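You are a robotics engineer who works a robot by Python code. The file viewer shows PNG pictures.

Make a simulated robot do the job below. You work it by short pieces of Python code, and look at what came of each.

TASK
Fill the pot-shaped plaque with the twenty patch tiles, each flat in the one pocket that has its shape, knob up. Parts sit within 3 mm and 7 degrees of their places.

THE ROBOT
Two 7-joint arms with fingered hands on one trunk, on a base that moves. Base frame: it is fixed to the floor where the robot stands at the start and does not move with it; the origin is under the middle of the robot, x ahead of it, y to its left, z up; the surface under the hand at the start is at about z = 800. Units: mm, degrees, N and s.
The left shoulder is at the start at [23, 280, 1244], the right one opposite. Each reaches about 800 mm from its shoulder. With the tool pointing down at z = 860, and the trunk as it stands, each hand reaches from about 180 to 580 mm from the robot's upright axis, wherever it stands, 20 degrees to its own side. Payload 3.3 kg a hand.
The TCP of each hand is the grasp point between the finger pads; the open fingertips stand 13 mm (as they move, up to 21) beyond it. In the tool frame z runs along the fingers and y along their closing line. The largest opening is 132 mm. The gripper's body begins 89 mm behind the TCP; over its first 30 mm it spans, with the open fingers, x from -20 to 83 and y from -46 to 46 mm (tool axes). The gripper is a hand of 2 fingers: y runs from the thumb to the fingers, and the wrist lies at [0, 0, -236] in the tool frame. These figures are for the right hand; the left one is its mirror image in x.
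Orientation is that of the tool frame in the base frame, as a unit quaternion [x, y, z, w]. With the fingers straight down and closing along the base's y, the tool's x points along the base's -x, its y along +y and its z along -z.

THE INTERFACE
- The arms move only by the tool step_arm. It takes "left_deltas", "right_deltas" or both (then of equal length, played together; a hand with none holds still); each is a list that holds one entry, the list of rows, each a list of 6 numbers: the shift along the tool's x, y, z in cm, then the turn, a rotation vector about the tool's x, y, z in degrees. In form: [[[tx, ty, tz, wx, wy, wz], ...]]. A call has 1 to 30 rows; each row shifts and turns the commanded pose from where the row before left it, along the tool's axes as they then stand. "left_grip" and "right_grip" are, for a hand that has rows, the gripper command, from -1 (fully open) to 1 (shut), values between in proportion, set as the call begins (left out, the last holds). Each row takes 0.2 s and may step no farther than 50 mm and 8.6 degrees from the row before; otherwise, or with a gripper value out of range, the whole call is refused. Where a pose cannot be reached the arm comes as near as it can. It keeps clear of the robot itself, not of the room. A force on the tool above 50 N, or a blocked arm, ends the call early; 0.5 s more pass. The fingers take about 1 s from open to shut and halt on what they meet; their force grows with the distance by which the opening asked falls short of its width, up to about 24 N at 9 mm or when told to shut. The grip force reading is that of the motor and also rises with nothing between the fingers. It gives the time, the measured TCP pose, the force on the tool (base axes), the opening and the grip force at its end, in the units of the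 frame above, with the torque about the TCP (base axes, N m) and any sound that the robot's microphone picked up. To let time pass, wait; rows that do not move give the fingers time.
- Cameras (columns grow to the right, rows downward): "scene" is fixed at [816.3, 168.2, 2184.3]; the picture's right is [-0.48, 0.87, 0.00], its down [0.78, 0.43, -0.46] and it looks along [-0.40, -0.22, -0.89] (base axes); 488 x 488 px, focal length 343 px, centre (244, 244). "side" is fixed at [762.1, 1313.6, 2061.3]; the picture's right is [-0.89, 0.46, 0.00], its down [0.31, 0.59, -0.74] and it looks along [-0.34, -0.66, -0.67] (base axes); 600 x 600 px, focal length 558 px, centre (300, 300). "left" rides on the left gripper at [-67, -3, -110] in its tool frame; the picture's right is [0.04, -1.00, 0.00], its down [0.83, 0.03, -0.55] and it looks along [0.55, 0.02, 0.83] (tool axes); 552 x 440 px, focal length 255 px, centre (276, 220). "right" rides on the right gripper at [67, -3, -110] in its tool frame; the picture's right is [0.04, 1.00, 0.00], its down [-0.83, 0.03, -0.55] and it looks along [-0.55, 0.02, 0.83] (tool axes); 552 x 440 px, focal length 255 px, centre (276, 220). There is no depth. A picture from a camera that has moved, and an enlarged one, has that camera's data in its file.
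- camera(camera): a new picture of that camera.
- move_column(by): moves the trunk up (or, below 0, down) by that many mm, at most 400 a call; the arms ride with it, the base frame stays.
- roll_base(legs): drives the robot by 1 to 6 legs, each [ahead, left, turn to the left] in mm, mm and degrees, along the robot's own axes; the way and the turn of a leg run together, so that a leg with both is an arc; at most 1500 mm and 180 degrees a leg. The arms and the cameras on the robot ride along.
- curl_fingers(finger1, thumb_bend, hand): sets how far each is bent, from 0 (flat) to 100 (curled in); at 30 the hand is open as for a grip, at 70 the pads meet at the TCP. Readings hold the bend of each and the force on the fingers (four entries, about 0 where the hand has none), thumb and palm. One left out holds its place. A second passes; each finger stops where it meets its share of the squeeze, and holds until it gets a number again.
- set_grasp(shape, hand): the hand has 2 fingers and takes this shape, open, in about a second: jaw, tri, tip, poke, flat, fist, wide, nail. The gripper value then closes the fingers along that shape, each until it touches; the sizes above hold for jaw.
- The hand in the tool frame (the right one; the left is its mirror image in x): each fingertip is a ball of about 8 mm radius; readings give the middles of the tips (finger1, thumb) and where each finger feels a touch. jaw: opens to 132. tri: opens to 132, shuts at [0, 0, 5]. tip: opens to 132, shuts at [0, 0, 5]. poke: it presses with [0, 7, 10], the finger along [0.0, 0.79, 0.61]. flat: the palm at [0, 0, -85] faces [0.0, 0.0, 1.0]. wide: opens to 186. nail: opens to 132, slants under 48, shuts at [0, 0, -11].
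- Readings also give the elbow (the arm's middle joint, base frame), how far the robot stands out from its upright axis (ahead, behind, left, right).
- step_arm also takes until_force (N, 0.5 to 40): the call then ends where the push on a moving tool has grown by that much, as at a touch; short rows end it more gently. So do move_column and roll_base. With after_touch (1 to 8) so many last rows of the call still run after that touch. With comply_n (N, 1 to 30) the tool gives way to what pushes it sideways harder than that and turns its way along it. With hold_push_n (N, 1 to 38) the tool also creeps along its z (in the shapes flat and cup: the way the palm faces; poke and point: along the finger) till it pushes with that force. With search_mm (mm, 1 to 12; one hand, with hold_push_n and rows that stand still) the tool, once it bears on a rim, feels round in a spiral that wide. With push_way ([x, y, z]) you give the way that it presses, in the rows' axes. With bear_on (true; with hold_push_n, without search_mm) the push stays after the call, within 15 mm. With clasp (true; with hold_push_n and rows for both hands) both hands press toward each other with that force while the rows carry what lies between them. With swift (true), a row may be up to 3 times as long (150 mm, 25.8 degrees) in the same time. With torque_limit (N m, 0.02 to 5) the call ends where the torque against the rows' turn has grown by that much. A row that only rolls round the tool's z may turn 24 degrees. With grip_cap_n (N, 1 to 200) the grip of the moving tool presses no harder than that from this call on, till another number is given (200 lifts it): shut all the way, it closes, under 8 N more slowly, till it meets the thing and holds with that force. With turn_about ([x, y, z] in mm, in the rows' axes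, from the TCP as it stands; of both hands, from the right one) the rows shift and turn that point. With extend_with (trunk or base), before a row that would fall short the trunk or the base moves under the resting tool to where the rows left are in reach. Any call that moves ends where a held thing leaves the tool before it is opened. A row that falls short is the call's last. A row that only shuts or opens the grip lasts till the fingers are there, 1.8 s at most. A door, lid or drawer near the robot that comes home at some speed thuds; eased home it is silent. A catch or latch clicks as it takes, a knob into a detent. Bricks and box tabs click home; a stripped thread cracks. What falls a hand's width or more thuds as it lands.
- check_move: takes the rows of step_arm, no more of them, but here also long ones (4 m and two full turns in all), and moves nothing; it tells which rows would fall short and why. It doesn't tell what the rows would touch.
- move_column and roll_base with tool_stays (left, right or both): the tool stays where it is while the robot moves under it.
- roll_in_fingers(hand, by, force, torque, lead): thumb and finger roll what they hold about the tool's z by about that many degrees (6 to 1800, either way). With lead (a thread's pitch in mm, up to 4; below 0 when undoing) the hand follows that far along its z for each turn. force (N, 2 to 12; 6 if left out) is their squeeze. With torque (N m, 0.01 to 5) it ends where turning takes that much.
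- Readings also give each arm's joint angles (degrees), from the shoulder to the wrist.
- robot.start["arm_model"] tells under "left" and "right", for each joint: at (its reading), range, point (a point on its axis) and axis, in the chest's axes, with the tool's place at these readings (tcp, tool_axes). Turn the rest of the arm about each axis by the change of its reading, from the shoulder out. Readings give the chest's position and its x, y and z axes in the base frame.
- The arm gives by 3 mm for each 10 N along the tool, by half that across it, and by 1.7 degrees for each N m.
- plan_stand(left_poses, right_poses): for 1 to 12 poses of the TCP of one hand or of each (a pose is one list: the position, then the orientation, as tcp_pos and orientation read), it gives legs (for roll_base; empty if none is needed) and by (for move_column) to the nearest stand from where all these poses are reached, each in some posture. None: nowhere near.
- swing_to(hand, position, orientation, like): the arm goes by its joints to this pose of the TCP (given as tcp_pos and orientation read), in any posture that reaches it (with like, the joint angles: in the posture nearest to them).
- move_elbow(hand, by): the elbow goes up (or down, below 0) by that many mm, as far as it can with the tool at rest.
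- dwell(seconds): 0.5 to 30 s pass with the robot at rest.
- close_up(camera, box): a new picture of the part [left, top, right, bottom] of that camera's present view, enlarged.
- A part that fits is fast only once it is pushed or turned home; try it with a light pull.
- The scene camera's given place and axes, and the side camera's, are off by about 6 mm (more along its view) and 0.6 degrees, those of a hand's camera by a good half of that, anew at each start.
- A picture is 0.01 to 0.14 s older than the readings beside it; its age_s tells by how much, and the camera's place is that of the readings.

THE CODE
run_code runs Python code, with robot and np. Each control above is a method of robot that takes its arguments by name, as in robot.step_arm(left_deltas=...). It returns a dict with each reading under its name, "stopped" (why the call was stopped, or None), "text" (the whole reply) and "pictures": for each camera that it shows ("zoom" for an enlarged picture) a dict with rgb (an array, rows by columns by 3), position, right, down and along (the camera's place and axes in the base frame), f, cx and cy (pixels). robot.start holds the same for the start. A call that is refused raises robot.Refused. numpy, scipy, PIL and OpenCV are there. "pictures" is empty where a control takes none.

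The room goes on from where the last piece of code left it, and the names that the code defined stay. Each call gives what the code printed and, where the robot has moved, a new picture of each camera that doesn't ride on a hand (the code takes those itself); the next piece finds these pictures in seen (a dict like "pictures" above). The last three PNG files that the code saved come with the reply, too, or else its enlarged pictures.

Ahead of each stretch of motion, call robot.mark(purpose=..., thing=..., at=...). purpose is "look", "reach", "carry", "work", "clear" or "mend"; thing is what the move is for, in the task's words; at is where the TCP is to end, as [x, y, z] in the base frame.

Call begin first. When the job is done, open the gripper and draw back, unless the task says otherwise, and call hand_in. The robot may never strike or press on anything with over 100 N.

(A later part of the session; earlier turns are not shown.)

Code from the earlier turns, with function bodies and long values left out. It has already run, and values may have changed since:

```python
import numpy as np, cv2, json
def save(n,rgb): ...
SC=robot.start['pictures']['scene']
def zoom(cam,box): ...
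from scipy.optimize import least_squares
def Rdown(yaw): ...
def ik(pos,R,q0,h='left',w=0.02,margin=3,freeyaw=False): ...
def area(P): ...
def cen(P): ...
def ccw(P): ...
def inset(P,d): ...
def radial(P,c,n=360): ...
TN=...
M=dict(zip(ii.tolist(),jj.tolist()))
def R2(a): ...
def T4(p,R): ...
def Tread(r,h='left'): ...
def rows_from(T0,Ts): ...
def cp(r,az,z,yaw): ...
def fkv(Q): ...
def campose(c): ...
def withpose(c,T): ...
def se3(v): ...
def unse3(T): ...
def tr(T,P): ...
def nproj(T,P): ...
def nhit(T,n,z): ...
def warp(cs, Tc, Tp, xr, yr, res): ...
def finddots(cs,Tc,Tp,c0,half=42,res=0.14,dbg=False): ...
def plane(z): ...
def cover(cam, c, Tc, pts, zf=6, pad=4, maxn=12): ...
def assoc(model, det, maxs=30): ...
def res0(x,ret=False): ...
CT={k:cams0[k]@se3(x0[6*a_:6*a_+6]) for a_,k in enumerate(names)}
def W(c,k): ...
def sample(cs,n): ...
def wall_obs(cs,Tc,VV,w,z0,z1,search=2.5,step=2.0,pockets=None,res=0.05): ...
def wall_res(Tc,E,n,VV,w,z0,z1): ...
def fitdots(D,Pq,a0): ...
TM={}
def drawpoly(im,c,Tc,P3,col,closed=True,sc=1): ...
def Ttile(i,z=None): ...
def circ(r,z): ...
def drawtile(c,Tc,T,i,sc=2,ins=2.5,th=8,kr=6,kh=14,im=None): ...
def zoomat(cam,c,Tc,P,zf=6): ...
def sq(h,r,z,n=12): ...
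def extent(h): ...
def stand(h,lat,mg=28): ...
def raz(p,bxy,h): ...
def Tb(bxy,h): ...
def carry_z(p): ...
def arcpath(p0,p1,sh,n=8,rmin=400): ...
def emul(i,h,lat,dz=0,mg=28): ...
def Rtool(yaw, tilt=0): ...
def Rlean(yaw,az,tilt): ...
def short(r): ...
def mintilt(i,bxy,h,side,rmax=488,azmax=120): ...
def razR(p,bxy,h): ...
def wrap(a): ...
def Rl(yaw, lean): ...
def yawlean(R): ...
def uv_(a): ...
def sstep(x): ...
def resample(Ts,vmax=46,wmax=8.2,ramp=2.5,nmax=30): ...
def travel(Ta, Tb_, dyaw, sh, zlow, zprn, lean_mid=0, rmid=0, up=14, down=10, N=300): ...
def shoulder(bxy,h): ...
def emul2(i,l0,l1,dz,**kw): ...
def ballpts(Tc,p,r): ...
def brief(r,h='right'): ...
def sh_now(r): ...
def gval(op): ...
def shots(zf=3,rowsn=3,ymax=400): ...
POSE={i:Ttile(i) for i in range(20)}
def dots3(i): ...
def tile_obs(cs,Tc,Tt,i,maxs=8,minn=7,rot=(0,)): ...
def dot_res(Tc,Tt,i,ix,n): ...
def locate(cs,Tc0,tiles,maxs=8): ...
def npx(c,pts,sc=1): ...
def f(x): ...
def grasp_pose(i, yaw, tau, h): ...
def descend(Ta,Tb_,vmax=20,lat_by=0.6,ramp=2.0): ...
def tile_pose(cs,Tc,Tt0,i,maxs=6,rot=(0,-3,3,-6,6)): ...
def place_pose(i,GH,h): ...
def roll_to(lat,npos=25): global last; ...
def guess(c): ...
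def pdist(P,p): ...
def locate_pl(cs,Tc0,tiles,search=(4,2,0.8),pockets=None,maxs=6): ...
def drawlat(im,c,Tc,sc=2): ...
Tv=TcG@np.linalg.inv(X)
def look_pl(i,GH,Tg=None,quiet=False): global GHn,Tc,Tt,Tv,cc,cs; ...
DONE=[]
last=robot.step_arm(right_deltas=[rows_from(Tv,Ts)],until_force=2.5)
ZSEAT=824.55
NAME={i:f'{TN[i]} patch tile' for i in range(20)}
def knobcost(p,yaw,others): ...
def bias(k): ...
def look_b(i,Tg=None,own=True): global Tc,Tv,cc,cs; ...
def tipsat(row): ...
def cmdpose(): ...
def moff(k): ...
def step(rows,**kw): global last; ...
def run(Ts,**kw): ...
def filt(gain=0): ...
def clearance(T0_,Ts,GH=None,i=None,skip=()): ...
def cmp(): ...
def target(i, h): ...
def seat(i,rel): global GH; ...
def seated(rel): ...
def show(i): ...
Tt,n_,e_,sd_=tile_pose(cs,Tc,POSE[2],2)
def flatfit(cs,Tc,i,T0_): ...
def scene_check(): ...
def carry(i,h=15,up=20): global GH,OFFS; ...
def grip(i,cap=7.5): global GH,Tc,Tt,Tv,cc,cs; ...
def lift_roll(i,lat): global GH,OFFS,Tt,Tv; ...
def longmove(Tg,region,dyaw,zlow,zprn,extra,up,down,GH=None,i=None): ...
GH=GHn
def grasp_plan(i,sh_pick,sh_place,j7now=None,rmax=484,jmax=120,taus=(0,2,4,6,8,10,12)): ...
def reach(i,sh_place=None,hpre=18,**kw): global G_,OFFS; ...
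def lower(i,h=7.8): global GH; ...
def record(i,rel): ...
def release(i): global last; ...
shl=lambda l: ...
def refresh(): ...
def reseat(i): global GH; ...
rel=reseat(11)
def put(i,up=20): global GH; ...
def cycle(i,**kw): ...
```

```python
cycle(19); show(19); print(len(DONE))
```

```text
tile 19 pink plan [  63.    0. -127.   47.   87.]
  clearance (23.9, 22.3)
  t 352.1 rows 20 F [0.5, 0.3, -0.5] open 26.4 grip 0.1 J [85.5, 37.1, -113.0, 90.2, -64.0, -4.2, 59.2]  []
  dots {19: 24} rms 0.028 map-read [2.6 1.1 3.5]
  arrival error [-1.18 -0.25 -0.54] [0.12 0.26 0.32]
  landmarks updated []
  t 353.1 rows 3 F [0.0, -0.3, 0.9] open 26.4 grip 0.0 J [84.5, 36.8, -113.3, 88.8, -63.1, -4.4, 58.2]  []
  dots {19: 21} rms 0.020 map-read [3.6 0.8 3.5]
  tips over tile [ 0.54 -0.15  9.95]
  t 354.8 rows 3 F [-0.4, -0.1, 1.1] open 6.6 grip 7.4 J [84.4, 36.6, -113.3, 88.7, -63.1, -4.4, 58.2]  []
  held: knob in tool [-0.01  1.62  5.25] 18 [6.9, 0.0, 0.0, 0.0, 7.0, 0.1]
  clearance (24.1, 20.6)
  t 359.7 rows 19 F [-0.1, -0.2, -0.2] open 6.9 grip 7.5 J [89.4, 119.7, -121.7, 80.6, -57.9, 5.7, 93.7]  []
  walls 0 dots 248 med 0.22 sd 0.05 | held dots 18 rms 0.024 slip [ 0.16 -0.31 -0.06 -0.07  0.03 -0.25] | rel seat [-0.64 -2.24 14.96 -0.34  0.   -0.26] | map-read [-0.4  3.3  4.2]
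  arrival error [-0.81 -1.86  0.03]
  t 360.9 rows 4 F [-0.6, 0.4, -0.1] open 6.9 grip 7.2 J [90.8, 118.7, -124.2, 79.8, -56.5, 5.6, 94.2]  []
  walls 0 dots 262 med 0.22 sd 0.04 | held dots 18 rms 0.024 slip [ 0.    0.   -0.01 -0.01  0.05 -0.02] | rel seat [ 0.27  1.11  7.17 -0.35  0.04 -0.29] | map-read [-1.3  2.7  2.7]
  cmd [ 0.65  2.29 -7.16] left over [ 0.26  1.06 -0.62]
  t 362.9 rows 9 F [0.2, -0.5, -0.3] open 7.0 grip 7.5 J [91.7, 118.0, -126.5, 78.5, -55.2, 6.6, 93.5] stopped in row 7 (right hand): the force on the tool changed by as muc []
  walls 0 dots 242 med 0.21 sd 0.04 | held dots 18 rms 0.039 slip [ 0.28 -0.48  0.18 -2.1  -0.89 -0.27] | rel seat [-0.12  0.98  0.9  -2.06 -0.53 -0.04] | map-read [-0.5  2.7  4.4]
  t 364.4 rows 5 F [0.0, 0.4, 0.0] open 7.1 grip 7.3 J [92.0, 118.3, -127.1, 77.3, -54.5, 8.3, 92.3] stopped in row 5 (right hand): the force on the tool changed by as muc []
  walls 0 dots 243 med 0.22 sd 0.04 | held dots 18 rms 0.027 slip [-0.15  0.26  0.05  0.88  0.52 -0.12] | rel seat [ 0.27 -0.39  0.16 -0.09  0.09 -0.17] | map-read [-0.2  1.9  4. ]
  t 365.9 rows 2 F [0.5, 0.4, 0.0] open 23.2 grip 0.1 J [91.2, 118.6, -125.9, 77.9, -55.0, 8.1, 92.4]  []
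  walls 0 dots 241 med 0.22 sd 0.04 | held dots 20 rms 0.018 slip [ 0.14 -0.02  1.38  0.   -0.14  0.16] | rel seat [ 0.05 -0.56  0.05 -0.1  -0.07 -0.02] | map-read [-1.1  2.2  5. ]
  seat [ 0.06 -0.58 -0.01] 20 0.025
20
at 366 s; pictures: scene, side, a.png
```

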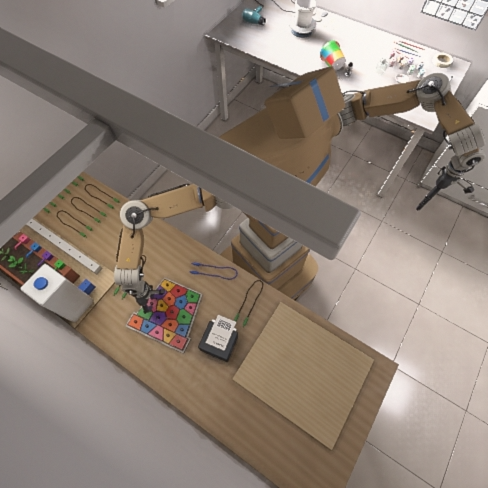

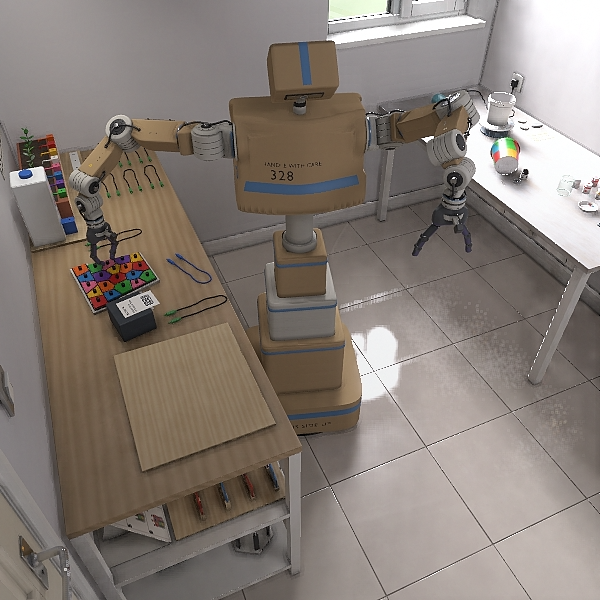

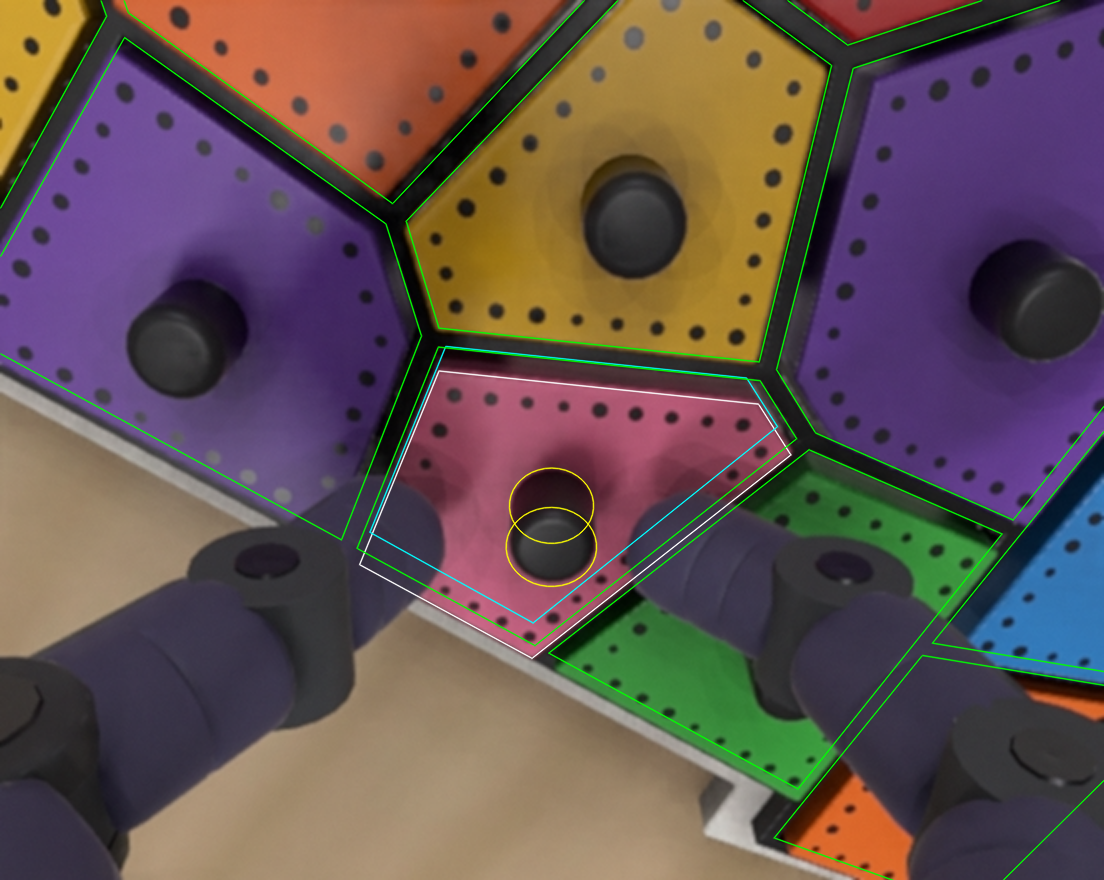

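```python
R_=Tv[:3,:3]; p0=Tv[:3,3]; T1=T4(p0+[0,0,45],R_)
r1=rows_from(Tv,descend(Tv,T1,vmax=22))
y0,_=yawlean(R_); sh=sh_now(last)
for goal,ln in (([560,-460,950],12),([580,-460,940],15),([590,-450,930],15),([600,-450,915],10)):
    goal=np.array(goal,float); u=(goal[:2]-sh)/np.hypot(*(goal[:2]-sh))
    Ts=resample([T4((1-s_)**2*T1[:3,3]+2*s_*(1-s_)*(T1[:3,3]+[-10,-10,40])+s_*s_*goal,Rl(y0,u*ln*s_)) for s_ in np.linspace(0,1,80)],vmax=30)
    r2=rows_from(T1,Ts); ck=short(robot.check_move(right_deltas=[r1+r2])); print(goal,ck)
    if not ck[0]: break
assert not ck[0]
robot.mark(purpose='clear',thing='the filled plaque',at=goal.tolist())
step(r1); step(r2,right_grip=-1,grip_cap_n=200)
fs=[zoom('scene',[124,273,205,354])]; fd=[zoom('side',[65,235,165,335])]
for k in range(20):
    T0_=POSE[k]; ob=[(CT[nm],tile_obs(c_,CT[nm],T0_,k,3)) for nm,c_ in (('scene',fs),('side',fd))]; ob=[(T,o) for T,o in ob if o is not None]
    Ts_=T4([*TM[k]['c'],ZSEAT],np.eye(3))
    s=least_squares(lambda x:np.concatenate([dot_res(T,Ts_@se3(x),k,*o)/0.06 for T,o in ob]+[x/5]),np.zeros(6))
    print(k,TN[k],'pocket',M[k],[len(o[0]) for T,o in ob],'dx dy dz tilt tilt turn',s.x.round(2),'rms %.2f'%(np.sqrt(np.mean(s.fun[:-6]**2))*.06))
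save('a.png',warp(fs,CT['scene'],plane(ZSEAT),(500,800),(-440,-120),0.3)); save('b.png',cv2.resize(np.asarray(fd[0]['rgb']),None,fx=1.6,fy=1.6,interpolation=cv2.INTER_CUBIC))
# anything else moved?
now=robot.camera(camera='scene')['pictures']['scene']; save('c.png',np.hstack([SC['rgb'],now['rgb']]))
```

```text
[ 560. -460.  950.] ([], 'every row is in reach')
  t 367.2 rows 5 F [-0.8, 0.4, 0.2] open 23.1 grip 0.1 J [83.6, 122.0, -111.7, 82.9, -62.7, 8.4, 92.8]  []
  t 369.2 rows 8 F [0.5, -0.4, 0.1] open 130.8 grip 0.1 J [56.5, 146.6, -113.9, 115.4, -37.3, -2.6, 97.6]  []
0 red pocket 0 [27, 31] dx dy dz tilt tilt turn [-0.48 -0.48 -0.33 -0.04  0.06  0.01] rms 0.05
1 pink pocket 13 [24, 21] dx dy dz tilt tilt turn [ 0.68  0.76 -0.38  0.03 -0.08 -0.  ] rms 0.05
2 blue pocket 5 [26, 23] dx dy dz tilt tilt turn [ 0.56  0.17 -0.32 -0.   -0.09  0.11] rms 0.07
3 red pocket 18 [31, 29] dx dy dz tilt tilt turn [ 0.47 -0.66 -0.38  0.01  0.01  0.05] rms 0.05
4 purple pocket 16 [29, 24] dx dy dz tilt tilt turn [-0.36  0.22 -0.44 -0.04  0.04 -0.17] rms 0.04
5 orange pocket 6 [29, 29] dx dy dz tilt tilt turn [ 0.31  0.52 -0.33  0.01 -0.04  0.17] rms 0.05
6 red pocket 10 [31, 30] dx dy dz tilt tilt turn [-0.24 -0.5  -0.35  0.01 -0.04 -0.23] rms 0.05
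7 purple pocket 7 [30, 33] dx dy dz tilt tilt turn [ 0.58  0.25 -0.44  0.03 -0.03 -0.03] rms 0.04
8 green pocket 9 [33, 32] dx dy dz tilt tilt turn [-0.27 -0.5  -0.33  0.    0.04 -0.1 ] rms 0.05
9 blue pocket 3 [29, 28] dx dy dz tilt tilt turn [ 0.66 -0.26 -0.4   0.02 -0.01  0.01] rms 0.06
10 pink pocket 2 [30, 28] dx dy dz tilt tilt turn [-0.22 -0.26 -0.38 -0.   -0.05 -0.09] rms 0.04
11 green pocket 8 [23, 28] dx dy dz tilt tilt turn [-0.4  -0.65 -0.44  0.04  0.02  0.  ] rms 0.09
12 yellow pocket 1 [27, 23] dx dy dz tilt tilt turn [-0.17  0.6  -0.37 -0.08 -0.07  0.04] rms 0.04
13 orange pocket 4 [30, 27] dx dy dz tilt tilt turn [ 0.62  0.22 -0.37  0.02 -0.05  0.05] rms 0.05
14 green pocket 17 [29, 28] dx dy dz tilt tilt turn [ 0.05  0.51 -0.38  0.02 -0.02 -0.06] rms 0.05
15 orange pocket 15 [28, 27] dx dy dz tilt tilt turn [-0.57 -0.18 -0.37 -0.06 -0.04  0.01] rms 0.05
16 blue pocket 14 [28, 27] dx dy dz tilt tilt turn [ 0.53 -0.46 -0.36 -0.1  -0.03  0.03] rms 0.05
17 yellow pocket 11 [25, 19] dx dy dz tilt tilt turn [-0.58 -0.15 -0.42 -0.02  0.02 -0.1 ] rms 0.04
18 yellow pocket 19 [28, 25] dx dy dz tilt tilt turn [ 0.61  0.13 -0.38  0.   -0.03 -0.02] rms 0.04
19 pink pocket 12 [28, 24] dx dy dz tilt tilt turn [ 0.08 -0.69 -0.44 -0.03  0.03 -0.05] rms 0.04
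at 369 s; pictures: scene, side, a.png, b.png, c.png
```

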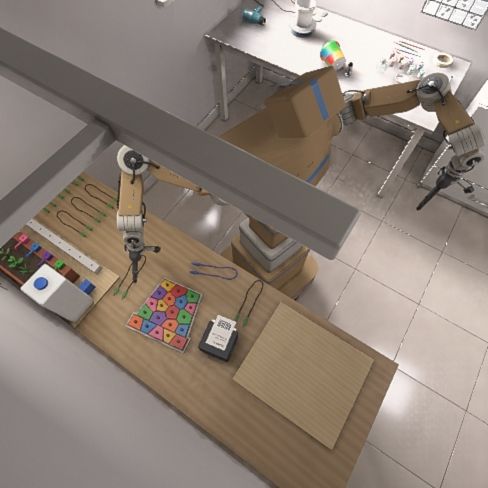

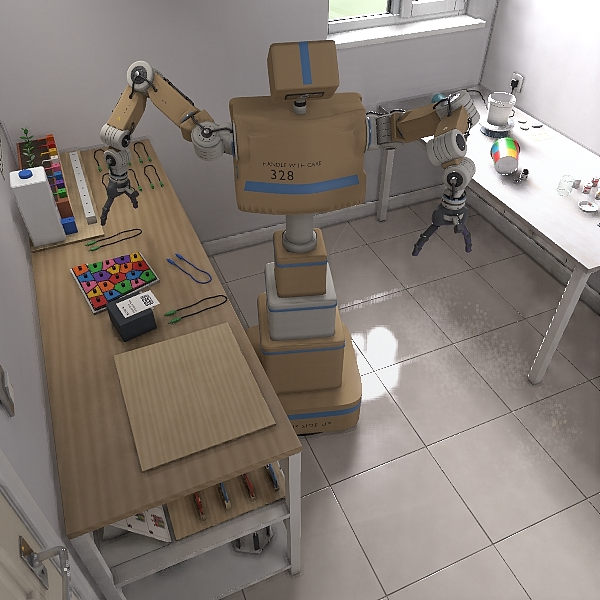

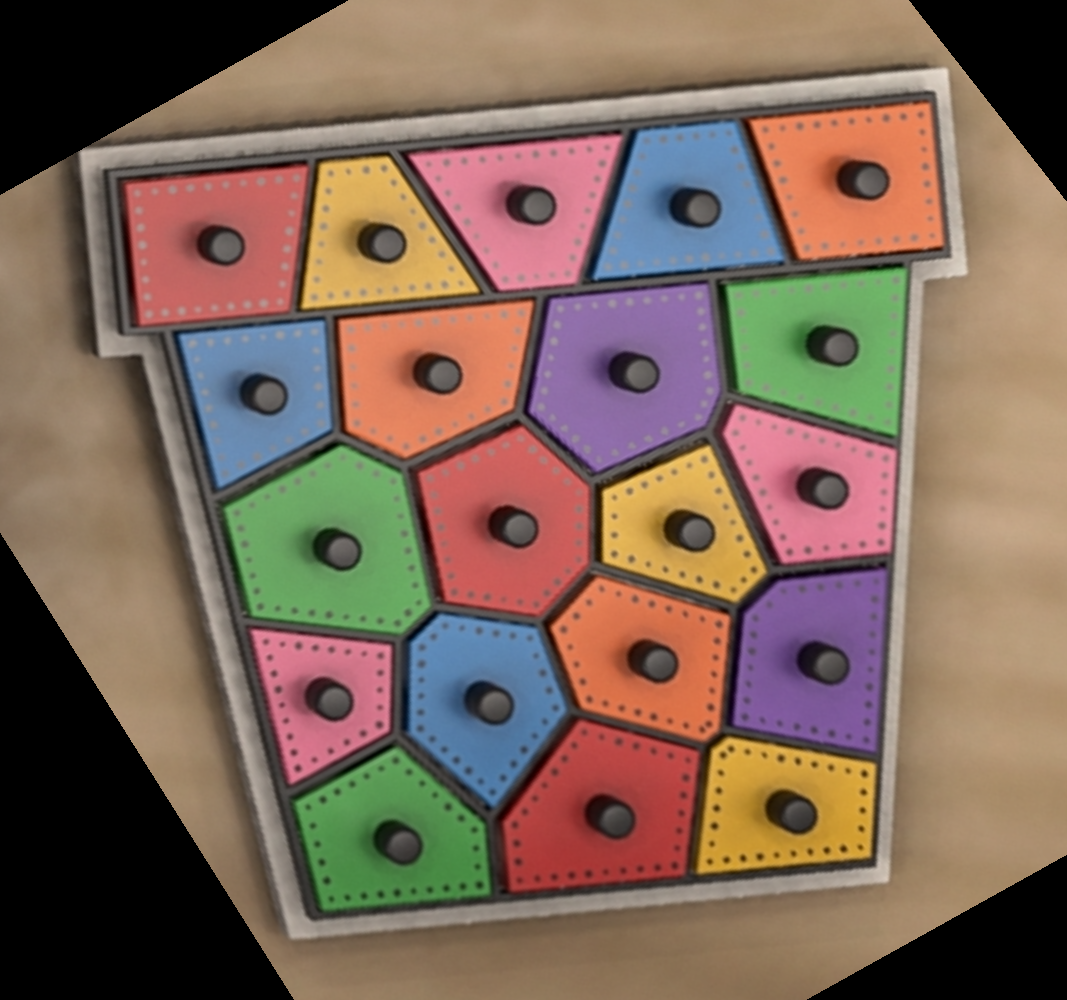

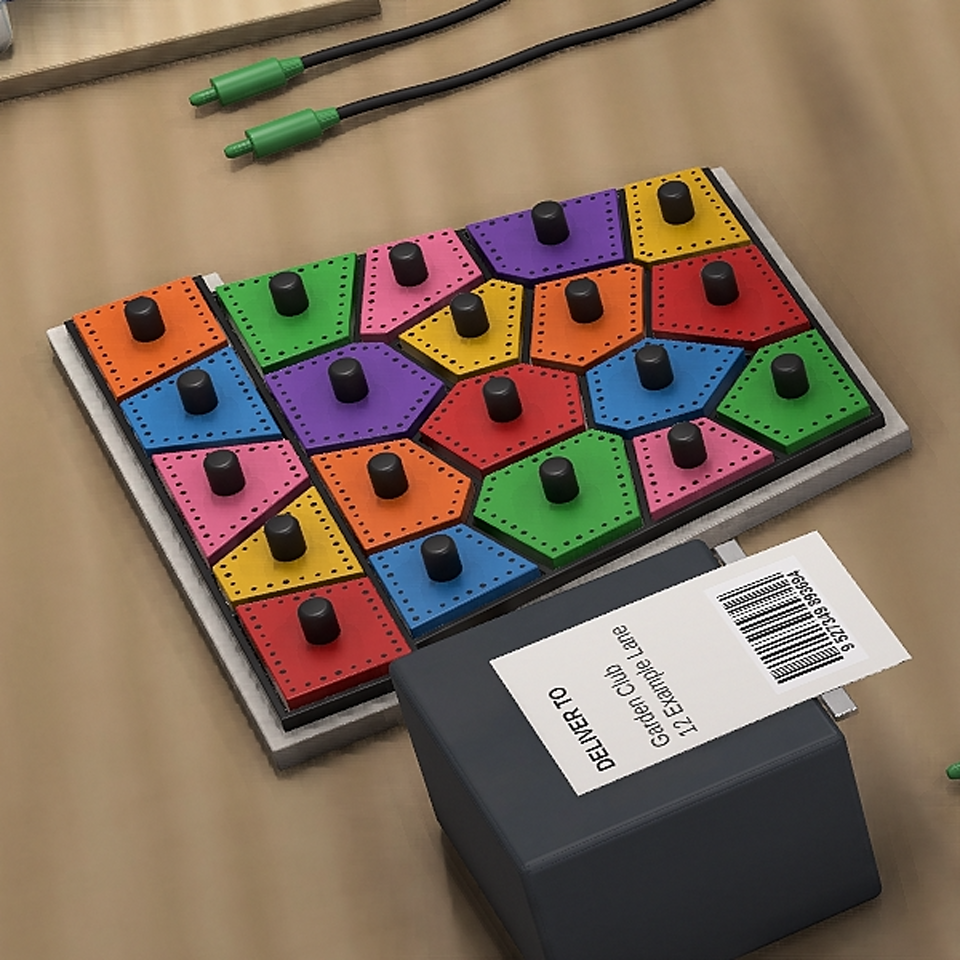

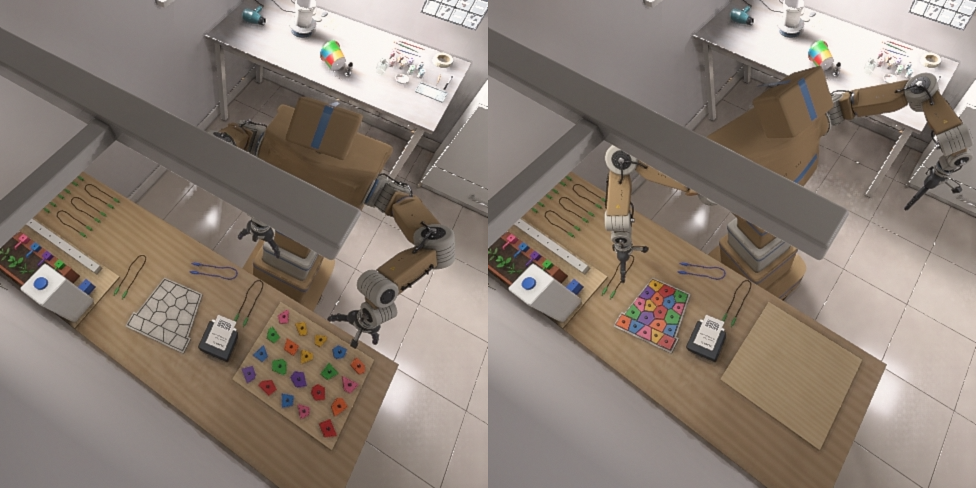

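Request:
hand_in()

```text
Handed in.
```

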